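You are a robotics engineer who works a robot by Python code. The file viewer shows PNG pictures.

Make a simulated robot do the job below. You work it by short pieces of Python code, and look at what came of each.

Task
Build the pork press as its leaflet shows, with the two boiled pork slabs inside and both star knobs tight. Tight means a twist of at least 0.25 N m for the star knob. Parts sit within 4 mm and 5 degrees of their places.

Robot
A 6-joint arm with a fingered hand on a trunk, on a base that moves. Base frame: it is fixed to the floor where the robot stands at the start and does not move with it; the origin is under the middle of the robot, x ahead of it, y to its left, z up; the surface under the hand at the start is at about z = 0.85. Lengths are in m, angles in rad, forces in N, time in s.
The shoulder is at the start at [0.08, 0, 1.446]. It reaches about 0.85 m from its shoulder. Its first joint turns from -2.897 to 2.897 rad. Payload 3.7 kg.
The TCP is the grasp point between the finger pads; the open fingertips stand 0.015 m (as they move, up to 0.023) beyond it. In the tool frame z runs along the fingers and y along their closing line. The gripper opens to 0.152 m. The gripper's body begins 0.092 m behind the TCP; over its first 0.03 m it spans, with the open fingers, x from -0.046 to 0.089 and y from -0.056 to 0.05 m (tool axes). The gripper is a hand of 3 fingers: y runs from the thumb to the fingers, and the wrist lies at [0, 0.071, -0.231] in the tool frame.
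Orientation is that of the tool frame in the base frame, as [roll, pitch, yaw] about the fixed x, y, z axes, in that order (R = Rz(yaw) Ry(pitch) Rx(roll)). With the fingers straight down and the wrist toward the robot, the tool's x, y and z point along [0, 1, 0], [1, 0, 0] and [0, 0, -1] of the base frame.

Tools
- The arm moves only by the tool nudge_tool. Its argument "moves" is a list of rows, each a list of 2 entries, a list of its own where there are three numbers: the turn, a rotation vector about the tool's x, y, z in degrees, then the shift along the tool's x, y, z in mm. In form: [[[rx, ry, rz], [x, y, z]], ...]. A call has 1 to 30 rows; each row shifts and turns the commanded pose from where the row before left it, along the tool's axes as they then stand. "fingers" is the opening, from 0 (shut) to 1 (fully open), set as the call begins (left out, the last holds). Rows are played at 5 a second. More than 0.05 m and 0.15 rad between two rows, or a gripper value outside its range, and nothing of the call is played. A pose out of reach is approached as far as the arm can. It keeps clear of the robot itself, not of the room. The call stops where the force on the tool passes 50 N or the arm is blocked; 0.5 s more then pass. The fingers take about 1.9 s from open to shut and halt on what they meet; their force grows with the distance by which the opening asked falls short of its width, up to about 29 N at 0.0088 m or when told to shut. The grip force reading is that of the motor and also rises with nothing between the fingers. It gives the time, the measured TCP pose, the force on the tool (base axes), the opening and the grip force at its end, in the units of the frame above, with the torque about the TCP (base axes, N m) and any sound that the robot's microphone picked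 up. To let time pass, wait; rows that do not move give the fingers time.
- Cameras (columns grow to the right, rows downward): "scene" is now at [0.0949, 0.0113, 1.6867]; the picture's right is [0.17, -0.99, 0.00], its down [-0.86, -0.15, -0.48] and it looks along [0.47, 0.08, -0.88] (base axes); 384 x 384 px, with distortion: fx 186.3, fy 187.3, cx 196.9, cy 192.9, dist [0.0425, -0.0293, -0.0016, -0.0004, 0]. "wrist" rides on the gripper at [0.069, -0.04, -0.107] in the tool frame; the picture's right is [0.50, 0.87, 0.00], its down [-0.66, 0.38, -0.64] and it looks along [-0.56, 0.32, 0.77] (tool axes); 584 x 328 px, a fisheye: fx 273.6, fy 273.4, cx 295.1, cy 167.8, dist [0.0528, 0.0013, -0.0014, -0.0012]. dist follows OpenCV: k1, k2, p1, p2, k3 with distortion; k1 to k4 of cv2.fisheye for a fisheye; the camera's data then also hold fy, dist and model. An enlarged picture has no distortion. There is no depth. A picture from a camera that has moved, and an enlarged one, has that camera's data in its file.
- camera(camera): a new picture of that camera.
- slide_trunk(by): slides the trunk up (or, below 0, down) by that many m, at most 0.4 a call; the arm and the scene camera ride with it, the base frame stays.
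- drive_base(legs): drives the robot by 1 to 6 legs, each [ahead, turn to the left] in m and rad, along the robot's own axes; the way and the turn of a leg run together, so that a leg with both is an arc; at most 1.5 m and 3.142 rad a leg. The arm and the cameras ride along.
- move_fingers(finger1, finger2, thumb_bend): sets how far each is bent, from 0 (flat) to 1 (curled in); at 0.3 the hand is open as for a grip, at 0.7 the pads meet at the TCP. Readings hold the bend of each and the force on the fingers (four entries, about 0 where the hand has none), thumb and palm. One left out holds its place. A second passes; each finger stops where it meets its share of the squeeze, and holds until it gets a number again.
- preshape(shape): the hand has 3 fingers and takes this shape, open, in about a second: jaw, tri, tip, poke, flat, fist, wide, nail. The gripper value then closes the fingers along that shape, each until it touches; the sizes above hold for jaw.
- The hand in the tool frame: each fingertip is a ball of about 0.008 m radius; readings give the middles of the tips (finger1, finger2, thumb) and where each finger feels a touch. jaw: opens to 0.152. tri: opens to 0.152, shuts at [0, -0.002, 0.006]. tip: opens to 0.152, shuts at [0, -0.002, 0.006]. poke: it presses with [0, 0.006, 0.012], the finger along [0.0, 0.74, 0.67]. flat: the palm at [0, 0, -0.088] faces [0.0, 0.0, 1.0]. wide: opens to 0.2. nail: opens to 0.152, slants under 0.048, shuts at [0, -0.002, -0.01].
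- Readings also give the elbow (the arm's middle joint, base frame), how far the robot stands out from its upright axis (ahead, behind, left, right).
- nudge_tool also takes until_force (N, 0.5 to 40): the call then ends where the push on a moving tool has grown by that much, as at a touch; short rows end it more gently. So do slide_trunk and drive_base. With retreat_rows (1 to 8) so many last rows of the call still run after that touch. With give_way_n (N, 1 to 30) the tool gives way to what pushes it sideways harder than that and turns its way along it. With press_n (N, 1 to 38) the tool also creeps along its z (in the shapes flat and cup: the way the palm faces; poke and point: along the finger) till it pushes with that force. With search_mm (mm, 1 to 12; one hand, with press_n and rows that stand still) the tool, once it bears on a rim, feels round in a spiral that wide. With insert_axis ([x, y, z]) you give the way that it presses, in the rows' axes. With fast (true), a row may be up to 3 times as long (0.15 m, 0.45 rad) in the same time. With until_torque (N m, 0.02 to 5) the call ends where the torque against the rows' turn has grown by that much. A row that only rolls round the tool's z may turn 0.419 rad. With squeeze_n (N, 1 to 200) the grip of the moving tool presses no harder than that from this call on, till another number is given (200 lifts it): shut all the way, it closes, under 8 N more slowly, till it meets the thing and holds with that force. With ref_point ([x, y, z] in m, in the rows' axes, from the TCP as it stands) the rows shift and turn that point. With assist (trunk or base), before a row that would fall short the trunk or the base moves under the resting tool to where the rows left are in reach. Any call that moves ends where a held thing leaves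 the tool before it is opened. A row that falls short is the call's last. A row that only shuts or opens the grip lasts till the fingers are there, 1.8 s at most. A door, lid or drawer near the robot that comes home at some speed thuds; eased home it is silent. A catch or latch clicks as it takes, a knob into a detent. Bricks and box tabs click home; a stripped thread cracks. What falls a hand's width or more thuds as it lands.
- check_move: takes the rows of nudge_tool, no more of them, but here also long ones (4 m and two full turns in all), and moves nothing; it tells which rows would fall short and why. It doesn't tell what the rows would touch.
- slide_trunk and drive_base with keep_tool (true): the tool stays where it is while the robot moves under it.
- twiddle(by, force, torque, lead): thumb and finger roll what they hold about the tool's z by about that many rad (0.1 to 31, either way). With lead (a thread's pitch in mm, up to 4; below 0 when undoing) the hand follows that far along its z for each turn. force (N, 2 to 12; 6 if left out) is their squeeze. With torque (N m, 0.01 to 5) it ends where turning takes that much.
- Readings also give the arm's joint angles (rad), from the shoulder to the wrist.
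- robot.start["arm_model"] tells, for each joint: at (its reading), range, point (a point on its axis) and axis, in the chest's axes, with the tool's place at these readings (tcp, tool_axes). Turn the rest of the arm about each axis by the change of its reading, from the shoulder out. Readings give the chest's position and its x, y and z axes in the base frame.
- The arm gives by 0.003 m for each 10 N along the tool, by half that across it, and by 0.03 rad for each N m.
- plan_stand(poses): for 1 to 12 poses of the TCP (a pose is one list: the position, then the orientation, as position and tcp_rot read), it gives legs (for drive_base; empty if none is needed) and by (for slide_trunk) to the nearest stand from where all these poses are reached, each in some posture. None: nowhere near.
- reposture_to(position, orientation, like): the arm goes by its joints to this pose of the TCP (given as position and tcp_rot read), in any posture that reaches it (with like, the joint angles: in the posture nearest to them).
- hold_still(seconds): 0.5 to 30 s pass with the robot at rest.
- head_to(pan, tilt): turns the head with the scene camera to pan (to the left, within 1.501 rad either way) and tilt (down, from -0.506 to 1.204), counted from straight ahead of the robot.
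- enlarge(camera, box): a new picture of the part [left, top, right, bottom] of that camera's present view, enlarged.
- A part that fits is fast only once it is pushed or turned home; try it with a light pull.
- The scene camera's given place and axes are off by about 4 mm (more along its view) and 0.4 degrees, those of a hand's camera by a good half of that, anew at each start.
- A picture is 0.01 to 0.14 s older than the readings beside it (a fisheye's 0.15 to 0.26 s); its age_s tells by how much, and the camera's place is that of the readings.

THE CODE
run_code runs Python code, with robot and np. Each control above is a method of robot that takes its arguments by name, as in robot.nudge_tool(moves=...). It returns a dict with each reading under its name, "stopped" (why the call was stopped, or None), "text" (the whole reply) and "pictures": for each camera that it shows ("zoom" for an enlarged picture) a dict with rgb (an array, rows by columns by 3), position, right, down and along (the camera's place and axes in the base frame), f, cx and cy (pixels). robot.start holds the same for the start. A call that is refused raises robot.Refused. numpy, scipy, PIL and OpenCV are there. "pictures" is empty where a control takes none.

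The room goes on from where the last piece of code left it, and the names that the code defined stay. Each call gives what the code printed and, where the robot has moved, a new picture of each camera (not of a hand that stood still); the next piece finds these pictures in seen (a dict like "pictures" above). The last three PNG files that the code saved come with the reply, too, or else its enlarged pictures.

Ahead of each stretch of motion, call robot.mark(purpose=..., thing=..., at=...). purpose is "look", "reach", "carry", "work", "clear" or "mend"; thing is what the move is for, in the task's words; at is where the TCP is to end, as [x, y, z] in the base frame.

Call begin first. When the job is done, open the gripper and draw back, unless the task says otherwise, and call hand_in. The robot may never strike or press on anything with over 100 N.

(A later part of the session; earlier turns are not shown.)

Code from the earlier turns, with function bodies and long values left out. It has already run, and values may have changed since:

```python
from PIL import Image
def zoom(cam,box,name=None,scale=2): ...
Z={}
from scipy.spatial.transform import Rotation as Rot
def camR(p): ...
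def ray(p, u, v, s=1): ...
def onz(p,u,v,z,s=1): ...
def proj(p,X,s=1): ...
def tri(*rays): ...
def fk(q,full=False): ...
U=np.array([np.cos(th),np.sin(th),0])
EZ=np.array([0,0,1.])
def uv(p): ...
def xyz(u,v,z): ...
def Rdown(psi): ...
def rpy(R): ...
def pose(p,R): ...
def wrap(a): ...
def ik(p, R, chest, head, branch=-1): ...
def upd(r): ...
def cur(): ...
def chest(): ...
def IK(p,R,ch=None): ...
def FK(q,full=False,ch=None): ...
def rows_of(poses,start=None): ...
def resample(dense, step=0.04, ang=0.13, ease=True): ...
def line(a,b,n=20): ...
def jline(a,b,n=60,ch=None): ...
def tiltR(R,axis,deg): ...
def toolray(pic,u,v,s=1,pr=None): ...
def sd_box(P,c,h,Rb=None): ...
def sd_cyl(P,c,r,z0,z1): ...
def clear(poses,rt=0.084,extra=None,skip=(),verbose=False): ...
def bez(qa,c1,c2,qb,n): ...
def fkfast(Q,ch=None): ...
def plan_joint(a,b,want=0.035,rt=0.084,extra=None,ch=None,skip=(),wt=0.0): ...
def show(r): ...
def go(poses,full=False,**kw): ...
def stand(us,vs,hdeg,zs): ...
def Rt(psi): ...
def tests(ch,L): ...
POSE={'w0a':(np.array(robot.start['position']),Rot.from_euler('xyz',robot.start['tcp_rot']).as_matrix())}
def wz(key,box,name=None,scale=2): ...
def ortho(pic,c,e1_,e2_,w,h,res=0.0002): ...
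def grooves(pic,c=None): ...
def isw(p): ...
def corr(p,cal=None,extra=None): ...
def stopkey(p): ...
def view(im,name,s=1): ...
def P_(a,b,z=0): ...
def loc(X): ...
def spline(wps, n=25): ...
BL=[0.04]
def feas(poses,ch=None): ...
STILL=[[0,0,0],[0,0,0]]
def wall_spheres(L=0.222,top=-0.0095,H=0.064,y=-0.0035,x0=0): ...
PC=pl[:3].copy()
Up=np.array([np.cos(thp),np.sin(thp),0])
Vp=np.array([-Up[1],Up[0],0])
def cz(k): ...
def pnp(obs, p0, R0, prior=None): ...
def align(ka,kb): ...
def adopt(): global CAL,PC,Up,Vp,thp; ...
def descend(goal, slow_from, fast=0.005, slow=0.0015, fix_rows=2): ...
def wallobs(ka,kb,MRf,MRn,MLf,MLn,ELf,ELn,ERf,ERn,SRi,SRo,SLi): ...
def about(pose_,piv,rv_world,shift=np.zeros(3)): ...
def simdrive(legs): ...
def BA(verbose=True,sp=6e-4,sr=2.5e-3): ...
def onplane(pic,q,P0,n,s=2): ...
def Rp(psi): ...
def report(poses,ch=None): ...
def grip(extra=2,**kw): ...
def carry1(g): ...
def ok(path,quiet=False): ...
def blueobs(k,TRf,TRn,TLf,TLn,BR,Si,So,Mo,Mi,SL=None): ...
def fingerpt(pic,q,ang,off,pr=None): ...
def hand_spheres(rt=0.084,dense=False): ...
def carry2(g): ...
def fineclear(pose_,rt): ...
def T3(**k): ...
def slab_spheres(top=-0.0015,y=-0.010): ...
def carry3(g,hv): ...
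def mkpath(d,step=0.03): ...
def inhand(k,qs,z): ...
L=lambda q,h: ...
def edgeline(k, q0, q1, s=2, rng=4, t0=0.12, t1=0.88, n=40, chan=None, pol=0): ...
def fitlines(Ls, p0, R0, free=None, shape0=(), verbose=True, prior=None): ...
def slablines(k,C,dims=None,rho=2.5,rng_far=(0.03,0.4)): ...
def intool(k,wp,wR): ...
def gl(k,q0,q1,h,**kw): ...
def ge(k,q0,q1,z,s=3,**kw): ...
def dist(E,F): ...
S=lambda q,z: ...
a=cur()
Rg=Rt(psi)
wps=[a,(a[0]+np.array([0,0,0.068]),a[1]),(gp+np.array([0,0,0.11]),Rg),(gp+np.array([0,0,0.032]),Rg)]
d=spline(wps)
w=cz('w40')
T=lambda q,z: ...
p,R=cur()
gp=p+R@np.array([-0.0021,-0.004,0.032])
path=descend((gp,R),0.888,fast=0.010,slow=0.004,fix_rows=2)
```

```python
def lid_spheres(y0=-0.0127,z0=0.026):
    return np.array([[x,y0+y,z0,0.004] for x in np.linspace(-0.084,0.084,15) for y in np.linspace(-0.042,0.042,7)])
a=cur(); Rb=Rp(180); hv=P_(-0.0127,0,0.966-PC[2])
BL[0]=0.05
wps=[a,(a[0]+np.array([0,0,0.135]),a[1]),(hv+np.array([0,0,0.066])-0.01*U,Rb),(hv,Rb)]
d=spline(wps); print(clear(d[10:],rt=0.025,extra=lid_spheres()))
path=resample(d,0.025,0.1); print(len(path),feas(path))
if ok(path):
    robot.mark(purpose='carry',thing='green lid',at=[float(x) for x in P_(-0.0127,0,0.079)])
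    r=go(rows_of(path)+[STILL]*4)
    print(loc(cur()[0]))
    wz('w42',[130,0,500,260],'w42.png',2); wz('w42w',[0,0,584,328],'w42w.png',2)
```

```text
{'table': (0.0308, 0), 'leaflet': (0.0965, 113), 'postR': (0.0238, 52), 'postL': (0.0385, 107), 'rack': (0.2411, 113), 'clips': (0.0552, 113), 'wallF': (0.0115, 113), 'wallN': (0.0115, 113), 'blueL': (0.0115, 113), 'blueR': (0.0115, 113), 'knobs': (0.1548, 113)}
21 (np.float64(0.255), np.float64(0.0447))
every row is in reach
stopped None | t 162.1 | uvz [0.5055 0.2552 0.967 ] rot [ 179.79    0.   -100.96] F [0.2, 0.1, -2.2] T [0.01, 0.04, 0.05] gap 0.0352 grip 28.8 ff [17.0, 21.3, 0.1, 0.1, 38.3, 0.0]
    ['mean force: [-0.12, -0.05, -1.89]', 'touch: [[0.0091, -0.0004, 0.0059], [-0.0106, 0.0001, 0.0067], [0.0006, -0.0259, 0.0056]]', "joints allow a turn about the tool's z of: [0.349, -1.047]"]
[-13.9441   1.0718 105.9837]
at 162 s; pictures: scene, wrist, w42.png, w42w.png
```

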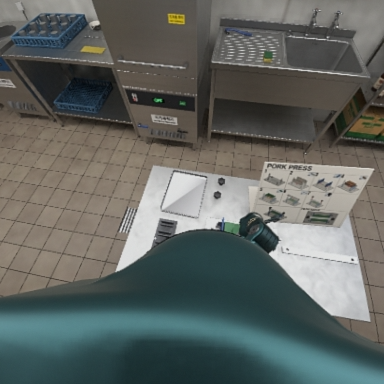

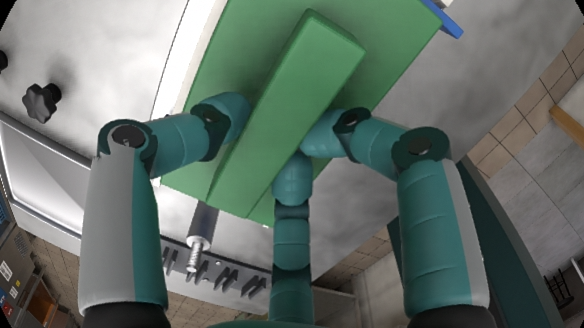

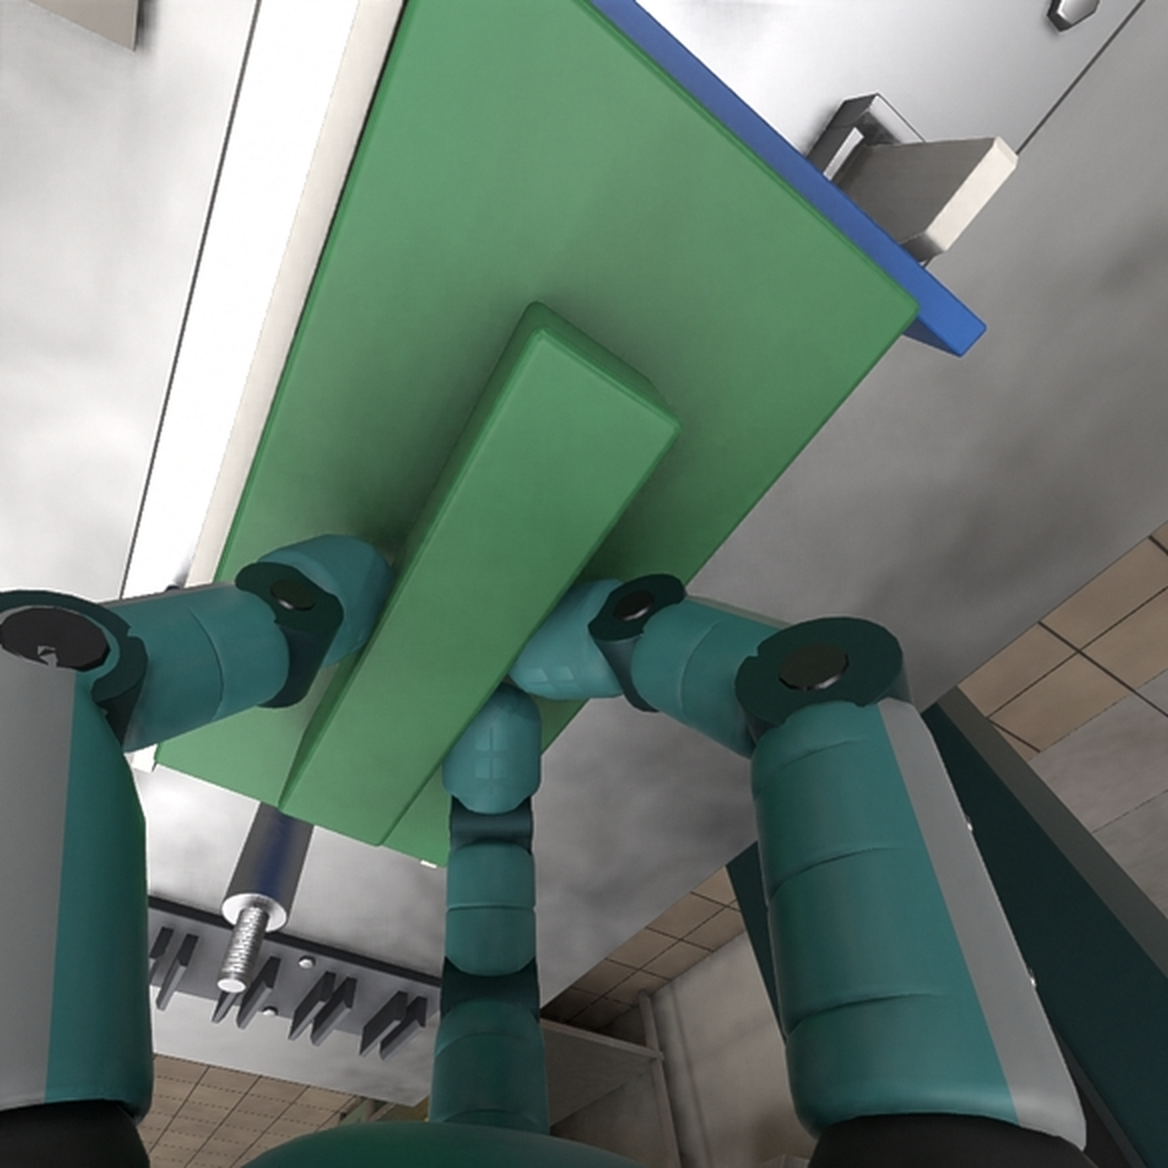

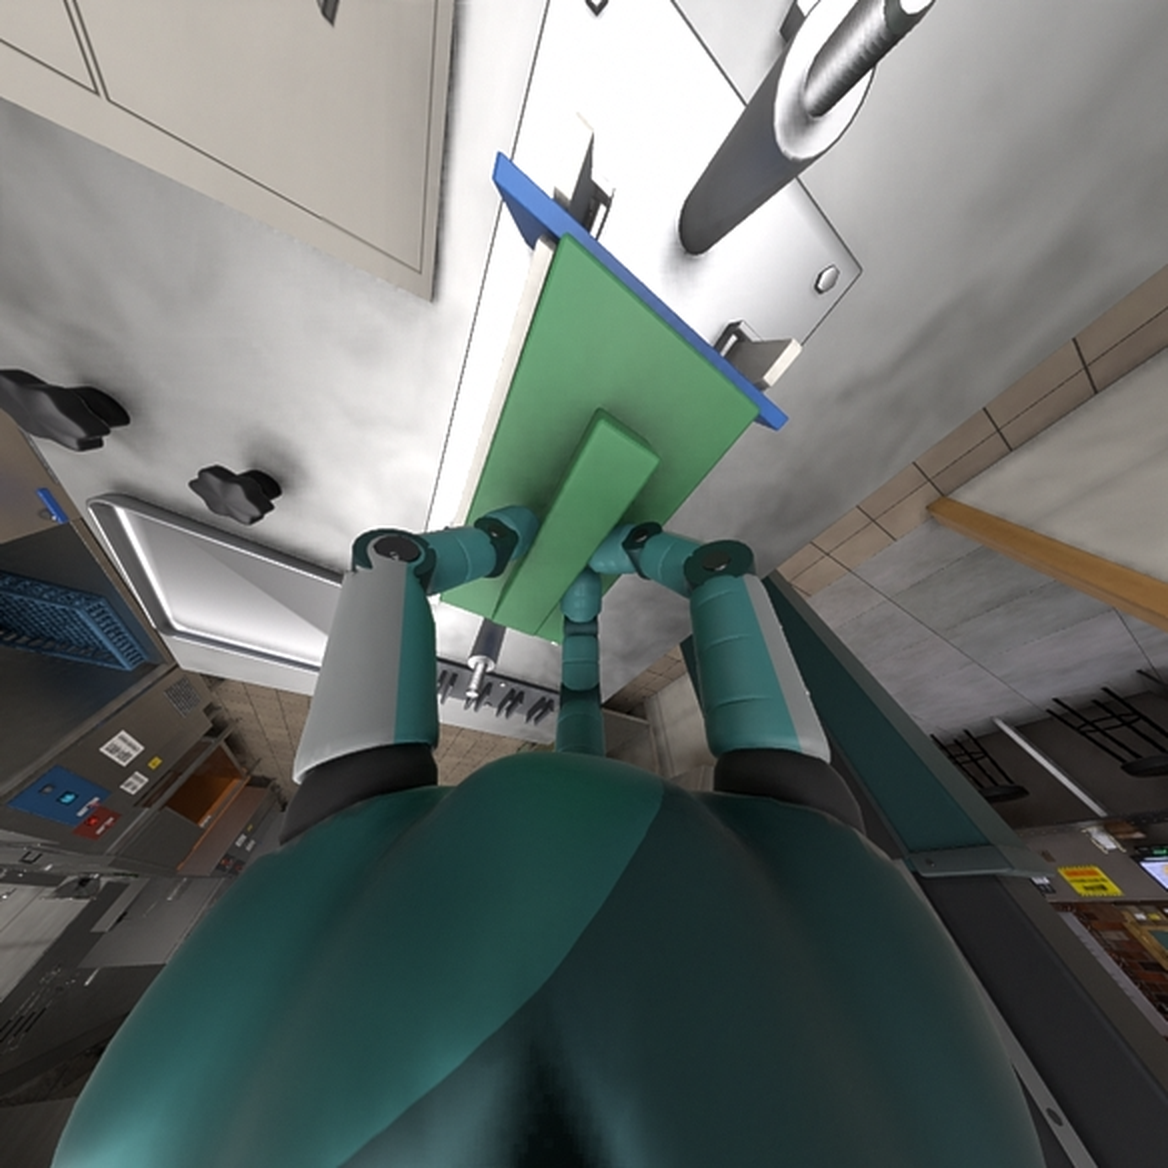

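```python
# lid model from w40 (lying level); model axes like the tool's (z down), origin: plate top centre
def gt(k,q0,q1,z,**kw):
    e=edgeline(k,q0,q1,**kw); c=cz(k); p,R=POSE[k]
    return np.array([(R.T@(onz(c,*q,z)-p)*1000)[:2] for q in e[1:3]]).round(2).tolist(),e[3],round(e[4],2)
zt=0.858
print('far',gt('w40',(432,0),(262,498),zt)); print('near',gt('w40',(824,297),(680,485),zt),gt('w40',(645,535),(465,770),zt))
print('right',gt('w40',(480,0),(824,297),zt)); print('left',gt('w40',(192,694),(447,794),zt))
print('hbase far',gt('w40',(508,299),(325,660),zt,rng=2.5)); print('hbase right',gt('w40',(518,294),(608,360),zt,rng=2.5))
for zh in (0.885,0.887): print('h near',gt('w40',(628,396),(394,757),zh,rng=2.5),'h left',gt('w40',(304,723),(392,759),zh,rng=2))
print('--- box in w42')
w=cz('w42'); print(loc(w['position']))
print('far wall out',gl('w42',(359,0),(196,570),64.5,rng=2.5,chan=[0,0,1]))
print('far wall in',gl('w42',(399,0),(300,300),64.5,rng=2,chan=[1,1,1]))
print('blueR out',gl('w42',(636,0),(984,324),64.5))
print('near ear',L((998,138),0.0645),L((1019,157),0.0645),L((925,234),0.0645),L((945,252),0.0645))
print('near ear L',L((421,863),0.0645),L((434,867),0.0645),'far ear L',L((132,765),0.0645),L((152,772),0.0645))
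print('post',L((255,911),0.0855),'stud',L((231,985),0.1105))
```

```text
far ([[72.24, -58.5], [-0.18, -58.73]], 40, 0.02)
near ([[78.86, 30.82], [44.49, 30.73]], 40, 0.05) ([[14.43, 30.6], [-59.67, 30.3]], 40, 0.05)
right ([[84.13, -43.54], [83.99, 18.68]], 40, 0.03)
left ([[-88.96, -49.12], [-89.22, 18.65]], 40, 0.02)
hbase far ([[41.15, -26.79], [-38.01, -27.03]], 40, 0.08)
hbase right ([[52.19, -22.14], [52.11, -4.32]], 40, 0.06)
h near ([[42.06, -1.23], [-30.02, -1.49]], 36, 0.13) h left ([[-57.42, -23.69], [-57.45, -4.04]], 40, 0.07)
h near ([[42.42, -1.77], [-28.58, -2.03]], 36, 0.13) h left ([[-55.56, -23.89], [-55.59, -4.54]], 40, 0.07)
--- box in w42
[ 23.854  -65.1501 210.6701]
far wall out (array([ 51.76, -63.72]), array([51.32, 13.82]), 35, 0.15)
far wall in (array([ 46.  , -71.02]), array([ 46.1 , -37.27]), 40, 0.01)
blueR out (array([  7.01, -93.32]), array([-57.25, -93.47]), 32, 0.2)
near ear [ -47.1 -111.4   64.5] [ -52.5 -111.8   64.5] [-47.7 -96.9  64.5] [-53.2 -97.   64.5]
near ear L [-47.9 113.   64.5] [-53.1 112.7  64.5] far ear L [ 51.3 113.3  64.5] [ 45.3 113.4  64.5]
post [ -0.7 138.   85.5] stud [ -0.9 139.7 110.5]
at 162 s; pictures: none, as the robot has not moved
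```

```python
LX,LY,HX,HY,HH=86.55,44.6,54.75,12.8,27.2
def lidfit(k,E=None):
    E=E or dict(far=((407,0),(218,578)),right=((590,0),(920,308)),near=((920,312),(690,592)),left=((160,762),(275,803)),hbf=((526,310),(300,735)),hbr=((541,302),(652,382)),hn=((679,434),(572,578)),hn2=((440,762),(381,843)),hl=((281,808),(378,846)))
    M=dict(far=((0,-LY,0),(1,0,0),(0,-1,0)),right=((LX,0,0),(0,1,0),(1,0,0)),near=((0,LY,0),(1,0,0),(0,1,0)),left=((-LX,0,0),(0,1,0),(-1,0,0)),
           hbf=((0,-HY,0),(1,0,0),(0,-1,0)),hbr=((HX,0,0),(0,1,0),(1,0,0)),hn=((0,HY,-HH),(1,0,0),(0,1,0)),hn2=((0,HY,-HH),(1,0,0),(0,1,0)),hl=((-HX,0,-HH),(0,1,0),(-1,0,0)))
    Ls=[]
    for n,q in E.items():
        e=edgeline(k,*q,rng=2.5); m=M[n]
        Ls.append((e,(lambda m: lambda sh:(m[0],m[1],0,m[2]))(m)))
    p,R=POSE[k]
    pl,Rl,_=fitlines(Ls,p+R@np.array([0,-0.0127,0.023]),R)
    print('in tool',(R.T@(pl-p)*1000).round(2),np.degrees(Rot.from_matrix(R.T@Rl).as_rotvec()).round(2))
    print('in box',loc(pl).round(2),np.degrees(Rot.from_matrix(Rp(180).T@Rl).as_rotvec()).round(2))
    for sx in (1,-1):
        print([loc(pl+Rl@np.array([sx*LX,sy*LY,6])/1000).round(1).tolist() for sy in (1,-1)])
    return pl,Rl
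pl,Rl=lidfit('w42')
```

```text
res mm [ 0.23 -0.04  0.08 -0.26 -0.31  0.02 -0.17 -0.24 -0.58  0.08  0.18  0.1  -0.34  0.26  0.04 -0.02  0.25  0.32] sd [0.04 0.05 0.07] [0.12 0.08 0.05] shape []
in tool [  1.06 -12.39  21.93] [-1.1  -0.29  0.08]
in box [-1.63 -0.   84.  ] [-1.31 -0.29  0.12]
[[-46.5, -86.4, 78.6], [42.6, -86.6, 76.6]]
[[-46.2, 86.7, 79.5], [43.0, 86.5, 77.4]]
at 162 s; pictures: none, as the robot has not moved
```

```python
a=cur()
pb=pl+Rl@np.array([0,0,0.006])
goal=about(a,pb,a[1][:,0]*np.radians(1.1),Up*0.0010+Vp*0.0015-EZ*0.0105)
print(loc(goal[0]))
path=descend(goal,0.97,fast=0.004,slow=0.0027,fix_rows=2); print(len(path))
r=go(rows_of(path)+[STILL]*3,until_force=2.5)
print(loc(cur()[0]))
wz('w43',[130,0,500,260],'w43.png',2)
pl,Rl=lidfit('w43')
```

```text
[-13.4789   2.5722  95.2448]
4
stopped None | t 164.0 | uvz [0.5063 0.2573 0.9574] rot [-179.45    0.23 -100.84] F [-0.2, -0.4, -1.7] T [0.02, 0.03, -0.03] gap 0.0352 grip 28.9 ff [17.2, 21.2, 0.0, 0.0, 38.3, 0.0]
    ['mean force: [0.22, 0.12, -2.07]', 'touch: [[0.0107, 0.0, 0.0066], [-0.0101, 0.0004, 0.0071], [0.0, -0.0267, 0.0059]]', "joints allow a turn about the tool's z of: [0.349, -1.047]"]
[-13.1256   3.1647  96.3837]
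res mm [ 0.06 -0.15  0.06 -0.23 -0.32  0.06 -0.19 -0.21 -0.1   0.08  0.17  0.11 -0.01  0.1   0.04 -0.    0.24  0.35] sd [0.04 0.05 0.07] [0.12 0.08 0.05] shape []
in tool [  1.66 -13.69  23.32] [-0.69 -0.22  0.33]
in box [ 0.79  1.61 73.19] [-0.14 -0.45  0.25]
[[-44.2, -84.7, 66.6], [45.0, -85.1, 66.4]]
[[-43.5, 88.4, 68.0], [45.7, 88.0, 67.8]]
at 164 s; pictures: scene, wrist, w43.png
```

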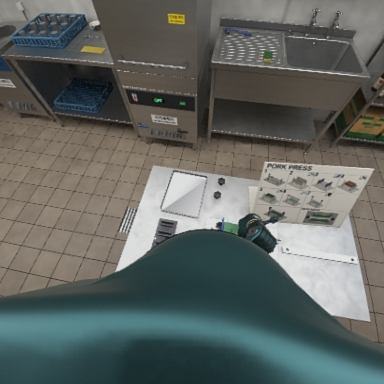

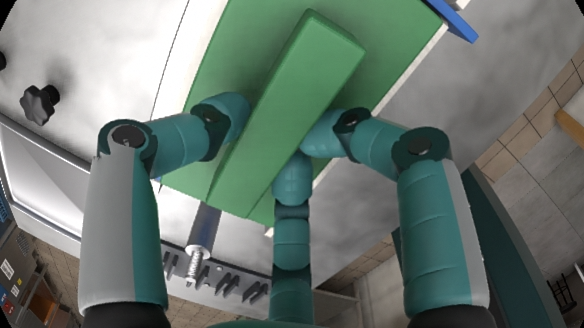

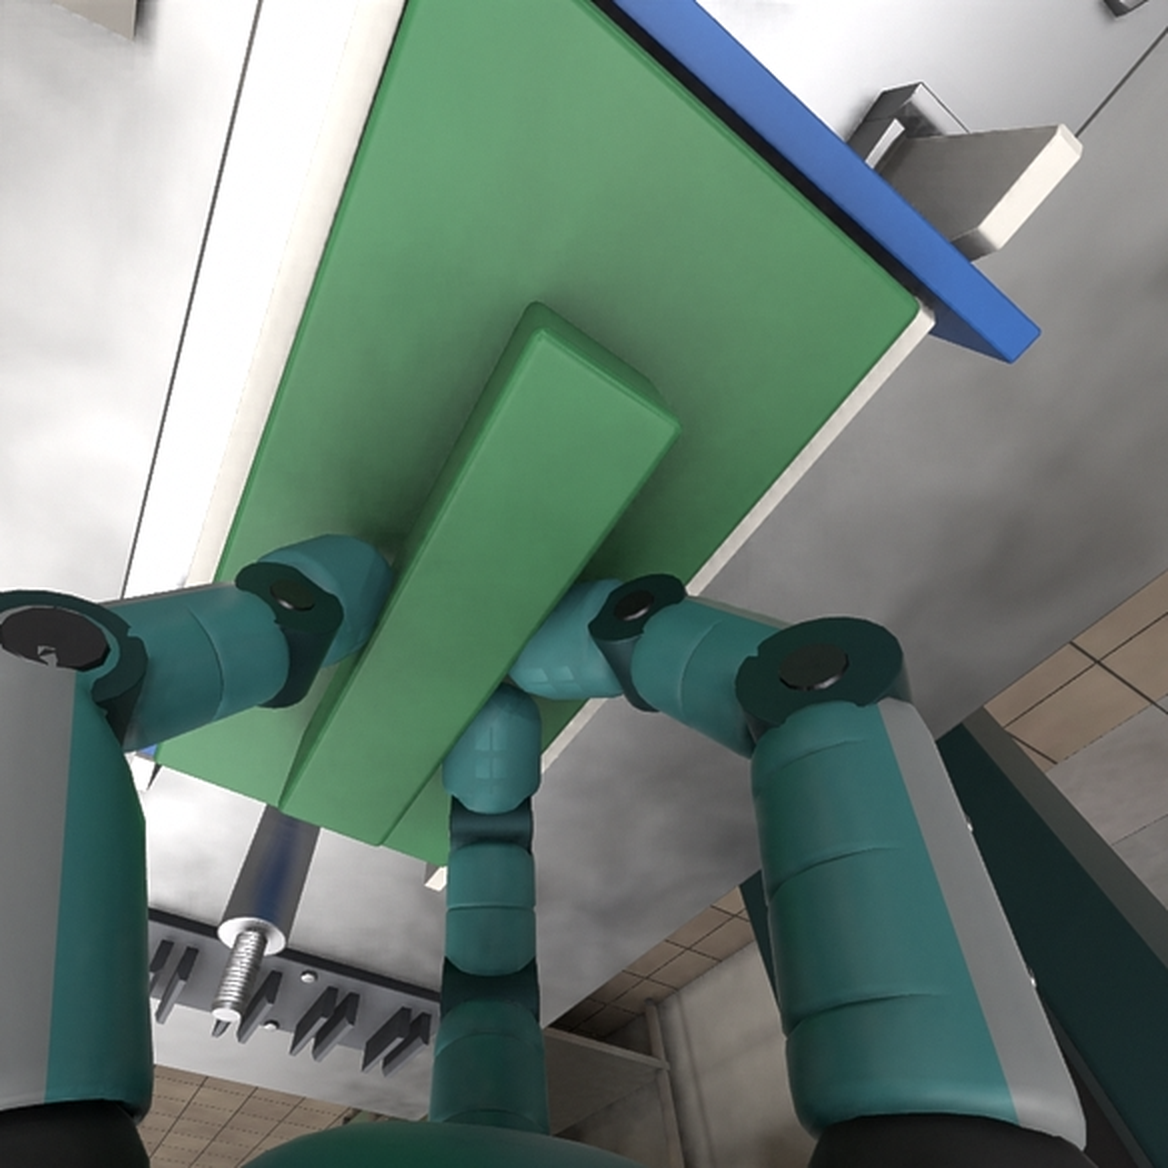

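```python
w=cz('w43'); print(loc(w['position']))
print('far wall out',gl('w43',(357,0),(195,570),64.5,rng=2.5,chan=[0,0,1]))
print('near wall out',gl('w43',(934,326),(697,595),64.5,rng=2),gl('w43',(603,703),(545,770),64.5,rng=2))
print('blueR out',gl('w43',(697,0),(1040,327),64.5),'in',gl('w43',(612,0),(915,275),64.5,rng=2))
print('near ear',L((1062,125),0.0645),L((1084,146),0.0645),L((980,231),0.0645),L((1001,249),0.0645))
print('near ear L',L((425,886),0.0645),L((442,892),0.0645),'far ear L',L((146,792),0.0645))
print('post',L((250,936),0.0855))
```

```text
[ 23.8823 -64.0201 200.0328]
far wall out (array([ 52.39, -62.14]), array([52.21, 10.16]), 37, 0.16)
near wall out (array([-52.01, -78.74]), array([-52. , -31.4]), 40, 0.02) (array([-51.88,  18.33]), array([-51.94,  40.03]), 40, 0.06)
blueR out (array([  3.11, -93.79]), array([-56.97, -93.79]), 38, 0.2) in (array([ 14.65, -88.02]), array([-33.81, -88.03]), 40, 0.07)
near ear [ -46.1 -111.7   64.5] [ -51.3 -112.    64.5] [-47.  -97.3  64.5] [-52.3 -97.6  64.5]
near ear L [-46.4 111.8  64.5] [-53.  111.9  64.5] far ear L [ 46.5 112.9  64.5]
post [  1.  137.3  85.5]
at 164 s; pictures: none, as the robot has not moved
```

```python
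a=cur()
goal=(a[0]-Up*0.0005-Vp*0.0006-EZ*0.021,a[1])
path=descend(goal,0.97,fast=0.004,slow=0.0018,fix_rows=1); print(len(path))
r=go(rows_of(path),until_force=3.0)
r=go([STILL]*3)
print(loc(cur()[0]))
wz('w44',[130,0,500,260],'w44.png',2)
pl,Rl=lidfit('w44')
```

```text
12
stopped stopped in row 10: the force on the tool changed by as much as was asked; the commanded pose now lies on the row's line, as far along as the tool got | t 166.6 | uvz [0.5074 0.2557 0.9401] rot [-179.45    0.11 -100.84] F [-0.6, -0.3, -1.7] T [-0.05, 0.0, 0.0] gap 0.0348 grip 29.1 ff [17.6, 20.7, 0.0, 0.0, 38.4, 0.0]
    ['touch: [[0.0103, -0.0001, 0.0062], [-0.0104, -0.0001, 0.0068], [-0.0006, -0.0265, 0.0051]]', "joints allow a turn about the tool's z of: [0.349, -1.047]", "stopped in row 10: the force on the tool changed by as much as was asked; the commanded pose now lies on the row's line, as far along as the tool got"]
stopped None | t 167.7 | uvz [0.5074 0.2557 0.9406] rot [-178.93    0.17 -100.9 ] F [0.5, -0.4, -2.3] T [-0.02, 0.05, -0.01] gap 0.0348 grip 28.9 ff [17.7, 20.8, 0.1, 0.0, 38.5, 0.1]
    ['mean force: [0.12, 0.15, -1.56]', 'touch: [[0.0094, 0.0, 0.0057], [-0.0101, -0.0001, 0.007], [-0.0004, -0.0255, 0.0054]]', "joints allow a turn about the tool's z of: [0.349, -1.047]"]
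[-11.9992   1.5488  79.5837]
res mm [ 0.32 -0.84  0.36 -0.76 -0.59  0.31 -0.23 -0.39  0.06  0.37  0.36  0.27 -0.34  0.61  0.02 -0.11  0.55  0.44] sd [0.04 0.05 0.07] [0.12 0.08 0.05] shape []
in tool [  2.08 -13.52  22.67] [-1.51 -0.43  0.07]
in box [ 1.94 -0.46 57.16] [-0.45 -0.6   0.04]
[[-42.8, -86.9, 50.6], [46.4, -87.0, 49.9]]
[[-42.6, 86.2, 52.4], [46.6, 86.1, 51.7]]
at 168 s; pictures: scene, wrist, w44.png
```

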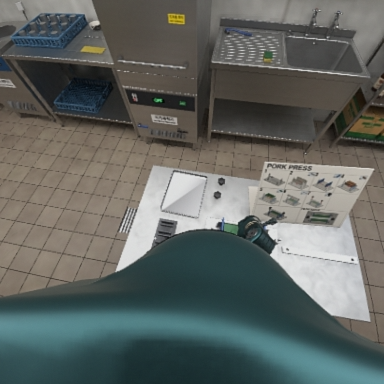

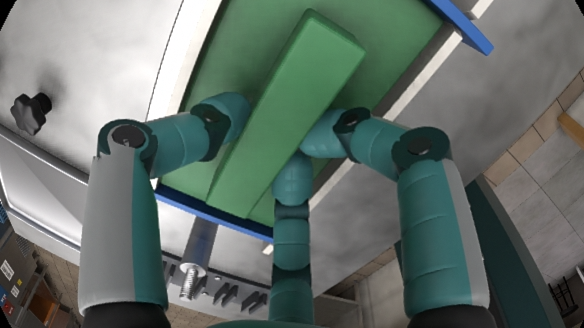

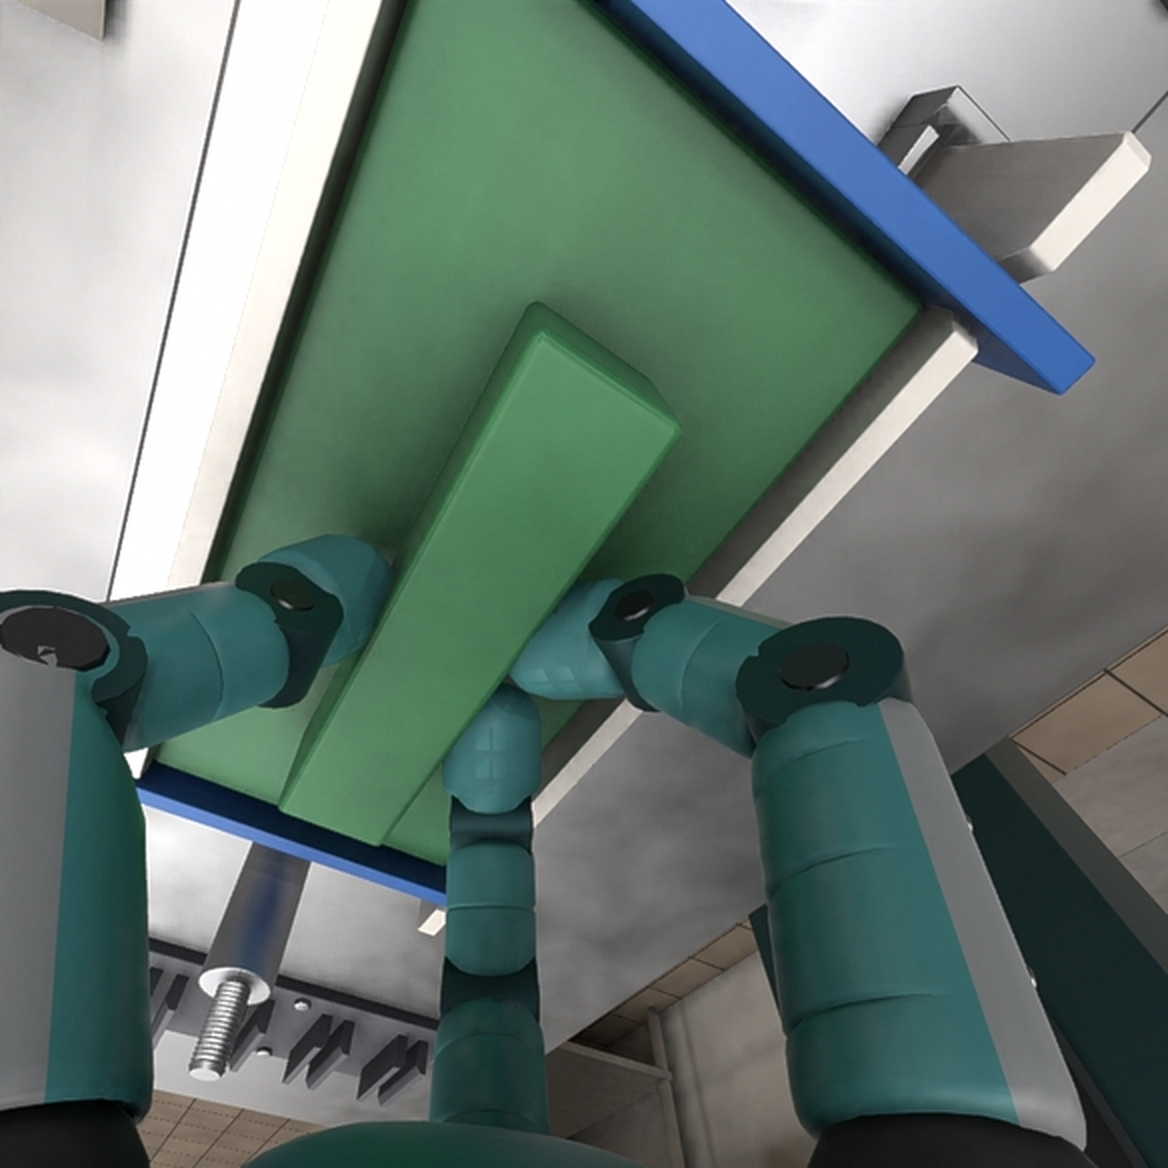

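```python
robot.mark(purpose='clear',thing='green lid',at=[float(x) for x in cur()[0]])
r=go([STILL]*4,fingers=0.40)
wz('w45',[130,0,500,260],'w45.png',2)
def gu(k,q0,q1,z,s=2,**kw):
    e=edgeline(k,q0,q1,s=s,**kw); c=cz(k)
    return np.array([uv(onz(c,*q,z))[:2]*1000 for q in e[1:3]]).round(2).tolist(),e[3],round(e[4],2)
print(uv(cz('w40')['position']),uv(cz('w41')['position']))
print('w40 bottom',gu('w40',(98,0),(84,560),0.852),'w41',gu('w41',(36,0),(42,580),0.852))
for z in (0.858,0.860,0.862): print(z,'w40 top',gu('w40',(62,0),(63,570),z),'w41',gu('w41',(1,200),(9,585),z,rng=2))
```

```text
stopped None | t 169.5 | uvz [0.5071 0.2554 0.9397] rot [-178.82    0.17 -100.84] F [-1.3, 0.1, -0.8] T [0.0, -0.02, 0.01] gap 0.0611 grip 0.0 ff [0.0, 0.0, 0.1, 0.1, 0.1, 0.0]
    ['mean force: [-0.18, -0.04, -0.44]', "joints allow a turn about the tool's z of: [0.349, -1.047]"]
[ 0.4269 -0.1088  1.0183] [ 0.4321 -0.1078  0.9863]
w40 bottom ([[499.45, -92.65], [498.18, -8.07]], 40, 0.11) w41 ([[499.73, -90.64], [498.68, -18.5]], 34, 0.16)
0.858 w40 top ([[502.26, -90.63], [501.07, -6.81]], 40, 0.0) w41 ([[500.92, -67.6], [502.32, -12.85]], 40, 0.81)
0.86 w40 top ([[501.32, -90.85], [500.15, -8.08]], 40, 0.0) w41 ([[499.84, -68.23], [501.22, -14.33]], 40, 0.81)
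0.862 w40 top ([[500.38, -91.08], [499.22, -9.36]], 40, 0.0) w41 ([[498.77, -68.85], [500.13, -15.81]], 40, 0.81)
at 170 s; pictures: scene, wrist, w45.png
```

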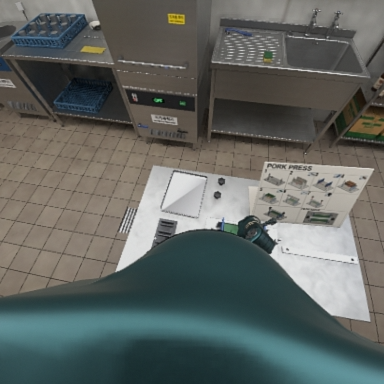

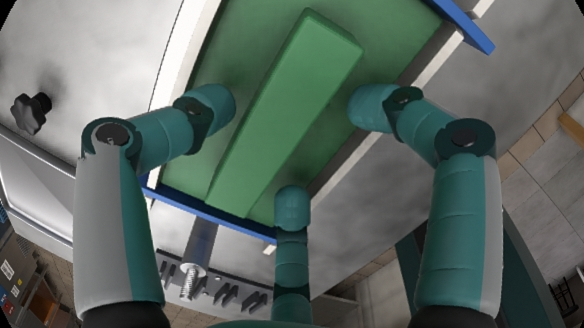

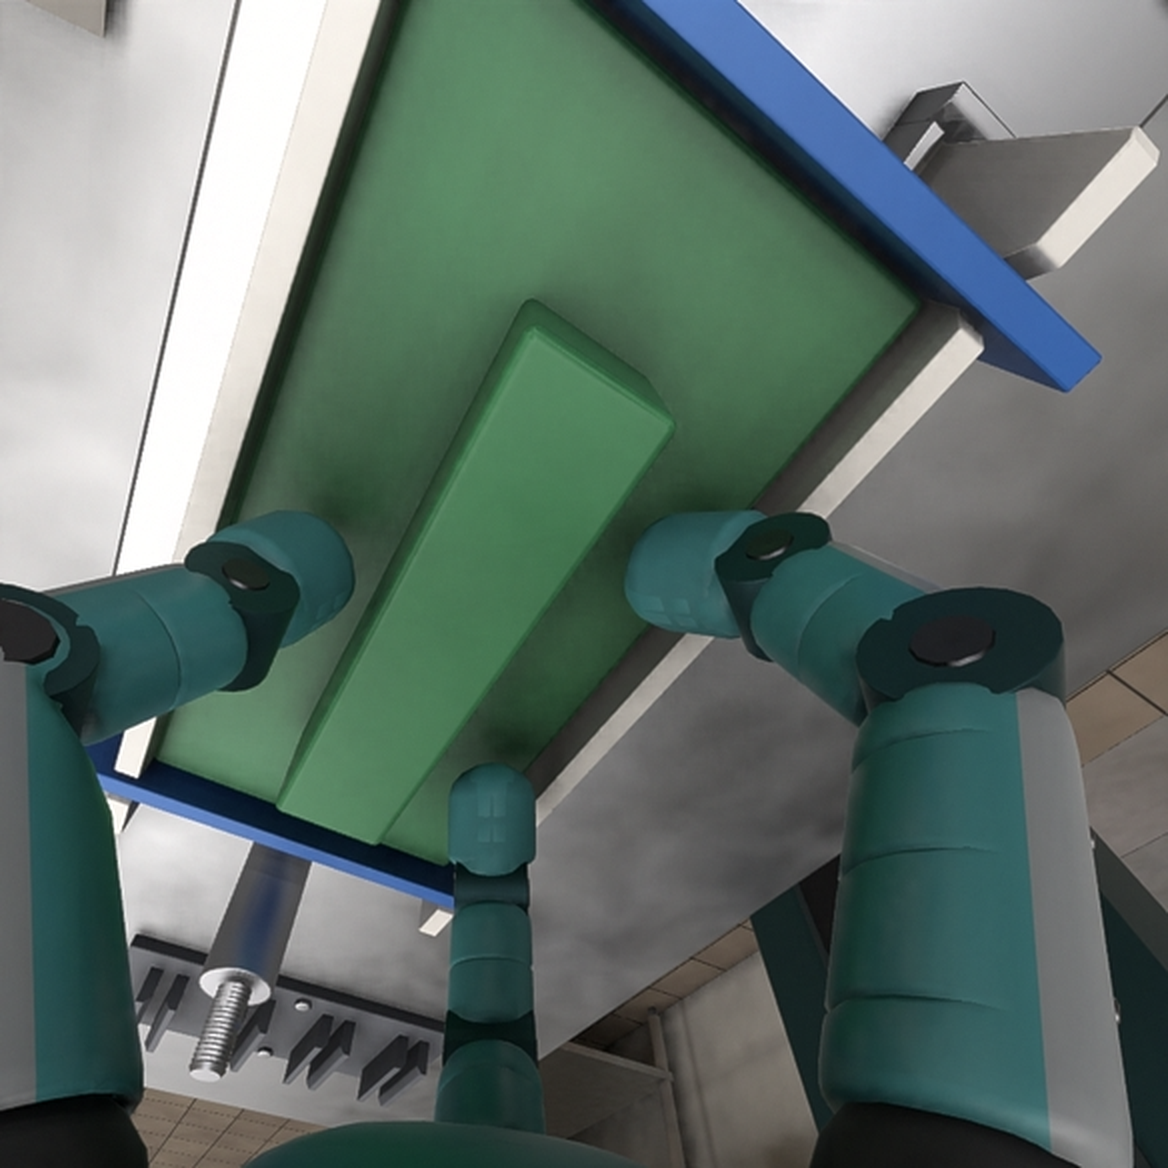

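```python
E=dict(far=((404,0),(228,520)),right=((583,0),(920,300)),near=((920,305),(755,508)),left=((158,760),(273,802)),hbf=((521,308),(298,733)),hbr=((534,299),(648,380)),hn=((675,430),(381,841)),hl=((279,808),(376,845)))
pl,Rl=lidfit('w45',E)
w=cz('w45'); print('post',L((234,987),0.0855),'far wall out',gl('w45',(321,0),(175,555),64.5,rng=2.5,chan=[0,0,1]),'near out',gl('w45',(983,352),(828,515),64.5,rng=2),'blueR in',gl('w45',(643,0),(1060,385),64.5,rng=2))
s=cz('s38')
for z in (0.8625,0.865):
    print(z,'far',gu('s38',(169,297),(1000,424),z,s=3,rng=2),'near top',gu('s38',(173,371),(1018,495),z,s=3,rng=1.2,chan=[1,1,1]),'holes',S((222,340),z),S((955,451),z))
print('near bottom',gu('s38',(163,375),(1005,500),0.853,s=3,rng=1.2,chan=[1,1,1]))
view(np.array(Image.fromarray(Z['s38']['rgb']).crop((45,90,105,135)).resize((1200,900),Image.BICUBIC)),'a.png')
```

```text
res mm [-0.39 -0.04 -0.02  0.05 -0.63  0.03 -0.31 -0.47  0.11  0.05  0.09  0.11  0.29 -0.01  0.64  0.5 ] sd [0.05 0.05 0.07] [0.14 0.08 0.06] shape []
in tool [  0.97 -14.35  21.85] [-1.77 -0.44  0.23]
in box [ 2.45  0.4  57.13] [-0.59 -0.61  0.15]
[[-42.4, -86.0, 50.7], [46.8, -86.2, 49.7]]
[[-42.0, 87.1, 52.5], [47.2, 86.9, 51.6]]
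post [  1.  139.2  85.5] far wall out (array([ 53.92, -61.68]), array([53.92,  2.69]), 40, 0.06) near out (array([-52.06, -81.99]), array([-52.03, -57.97]), 40, 0.02) blueR in (array([ 11.21, -88.52]), array([-54.35, -88.58]), 40, 0.05)
0.8625 far ([[523.87, 26.03], [527.22, -213.04]], 40, 0.09) near top ([[495.86, 25.73], [500.14, -213.46]], 40, 0.04) holes [0.5097 0.0449 0.8625] [ 0.514  -0.2304  0.8625]
0.865 far ([[523.11, 27.16], [526.46, -211.21]], 40, 0.09) near top ([[495.19, 26.87], [499.45, -211.63]], 40, 0.04) holes [0.509 0.046 0.865] [ 0.5133 -0.2285  0.865 ]
near bottom ([[495.73, 25.63], [499.77, -215.13]], 40, 0.03)
at 170 s; pictures: a.png
```

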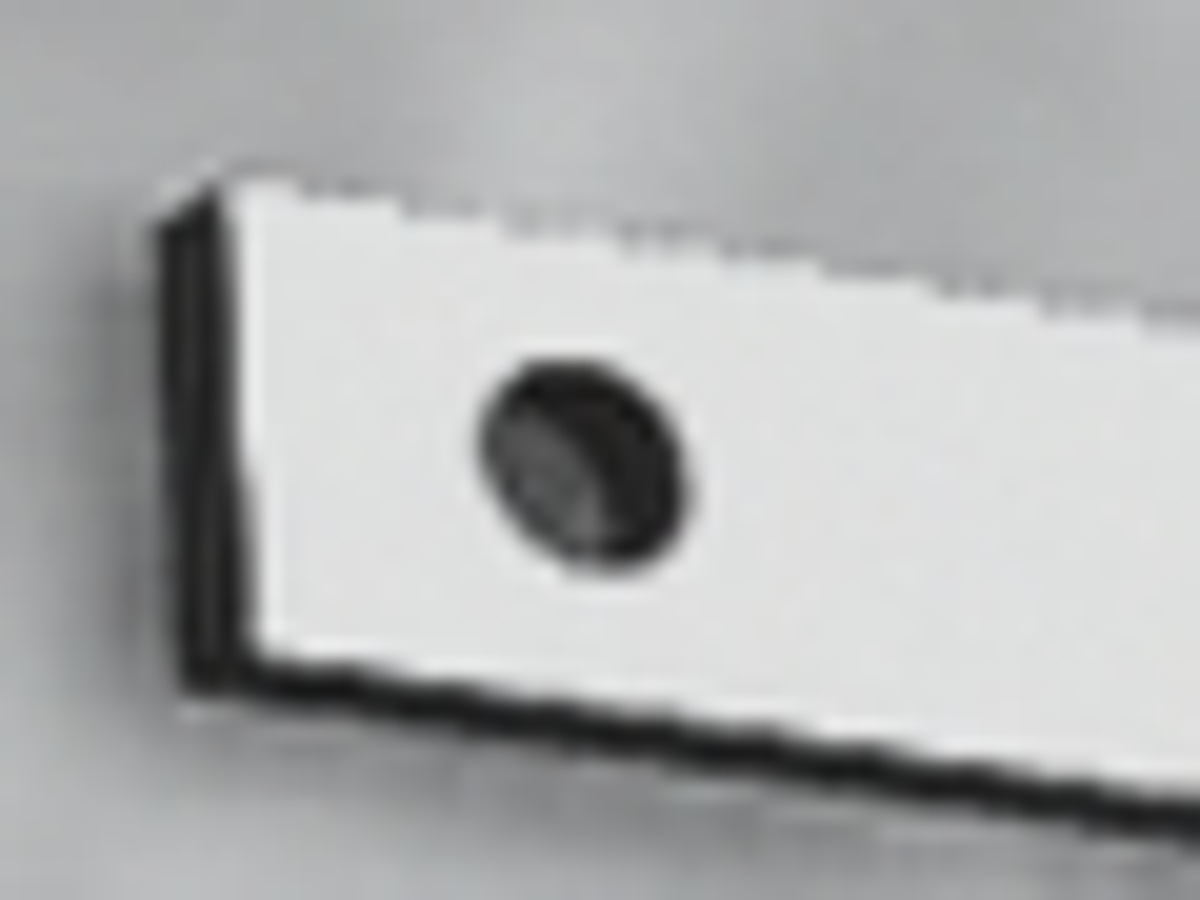

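```python
a=cur(); Rg=Rt(180.9); bc=xyz(0.5135,-0.0895,1.035)
hv=bc+Rg[:,1]*0.009
BL[0]=0.05
d=spline([a,(a[0]+np.array([0,0,0.09]),a[1]),(hv,Rg)])
print(clear(d[8:],rt=0.04))
path=resample(d,0.03,0.1); print(len(path),feas(path))
c0,h0=chest(); c=c0.copy(); c[2]-=0.125
print(feas([(hv*[1,1,0]+EZ*z,Rg) for z in (0.85,0.86,0.91)],(c,h0)))
print(clear([(hv*[1,1,0]+EZ*z,Rg) for z in (0.91,1.035)],rt=0.084))
if ok(path):
    robot.mark(purpose='reach',thing='steel bar',at=[float(hv[0]),float(hv[1]),0.86])
    r=go(rows_of(path))
    r=upd(robot.preshape(shape='nail')); show(r); print(r['fingertips'],r['bend'])
    r=upd(robot.slide_trunk(by=-0.125)); show(r); print(r['text'])
```

```text
{'table': (0.0831, 0), 'leaflet': (0.1124, 0), 'postR': (0.0493, 49), 'postL': (0.0812, 0), 'rack': (0.2798, 0), 'clips': (0.0774, 0), 'wallF': (0.0206, 0), 'wallN': (0.017, 0), 'blueL': (0.0474, 0), 'blueR': (0.0496, 0), 'knobs': (0.1986, 0)}
15 (np.float64(0.306), np.float64(0.041))
(np.float64(0.51), np.float64(0.0162))
{'table': (0.0395, 0), 'leaflet': (0.0724, 0), 'postR': (0.1231, 0), 'postL': (0.39, 0), 'rack': (0.5828, 0), 'clips': (0.1487, 0), 'wallF': (0.1796, 0), 'wallN': (0.1485, 0), 'blueL': (0.3474, 0), 'blueR': (0.1654, 0), 'knobs': (0.4507, 0)}
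every row is in reach
stopped None | t 173.0 | uvz [ 0.5042 -0.0887  1.038 ] rot [179.97   0.   -99.75] F [-0.2, 0.4, 0.2] T [0.03, 0.0, 0.04] gap 0.0611 grip 0.1 ff [0.0, 0.0, 0.0, 0.0, 0.0, 0.1]
    ["joints allow a turn about the tool's z of: [0.873, -0.524]"]
stopped None | t 173.9 | uvz [ 0.5044 -0.0883  1.0379] rot [179.97   0.   -99.75] F [-0.4, 0.0, -0.7] T [-0.01, 0.01, 0.0] gap 0.1423 grip 0.1 ff [0.1, 0.1, 0.0, 0.0, 0.1, 0.1]
[[0.0721, 0.0414, 0.0056], [-0.0716, 0.0413, 0.006], [0.0006, -0.0834, 0.0073]] [0.31, 0.31, 0.32]
stopped None | t 176.1 | uvz [ 0.5039 -0.0875  0.9126] rot [179.97  -0.11 -99.75] F [0.0, 0.1, -1.3] T [0.0, -0.02, -0.04] gap 0.1512 grip 0.0 ff [0.1, 0.0, 0.0, 0.1, 0.0, 0.0]
clock: 176.1
position: [0.4792, -0.1787, 0.9126]
tcp_rot: [3.141, -0.002, -1.741]
ft_force: [0.0, 0.1, -1.3]
ft_torque: [0.0, -0.02, -0.04]
finger_gap: 0.1512
grasp_force: 0.0
shape: nail
bend: [0.3, 0.3, 0.3]
finger forces: [0.1, 0.0, 0.0, 0.1, 0.0, 0.0]
fingertips: [[0.0724, 0.0424, 0.0056], [-0.0718, 0.0418, 0.0059], [-0.0001, -0.0846, 0.0061]]
joint angles: [1.213, 0.768, 0.0, 0.998, 0.649, -1.508, 1.958]
elbow: [0.3641, 0.088, 1.1266]
trunk travel left (down, up): [-0.71, 0.13]
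robot x, y, heading: [0.2422, 0.3694, -0.185]
stands out: [0.428, 0.268, 0.304, 0.587]
chest position: [0.2413, 0.3656, 1.3491]
chest axes: [[0.9828, -0.1844, 0.0], [0.1844, 0.9828, 0.0001], [-0.0001, -0.0001, 1.0]]
head pan, tilt: [0.173, 1.068]
at 176 s; pictures: scene, wrist
```

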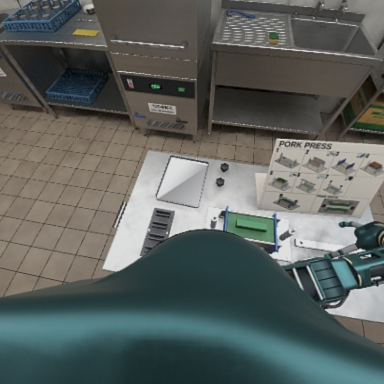

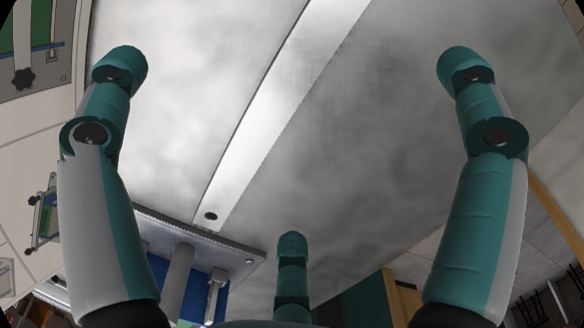

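```python
wz('w46',[0,0,584,328],'w46.png',2); wz('w46a',[130,0,500,260],'w46a.png',2)
Z['s46']=zoom('scene',[205,185,305,265],'s46.png',3)
Z['s46k']=zoom('scene',[192,145,256,209])
```

```text
at 176 s; pictures: w46.png, w46a.png, s46.png
```

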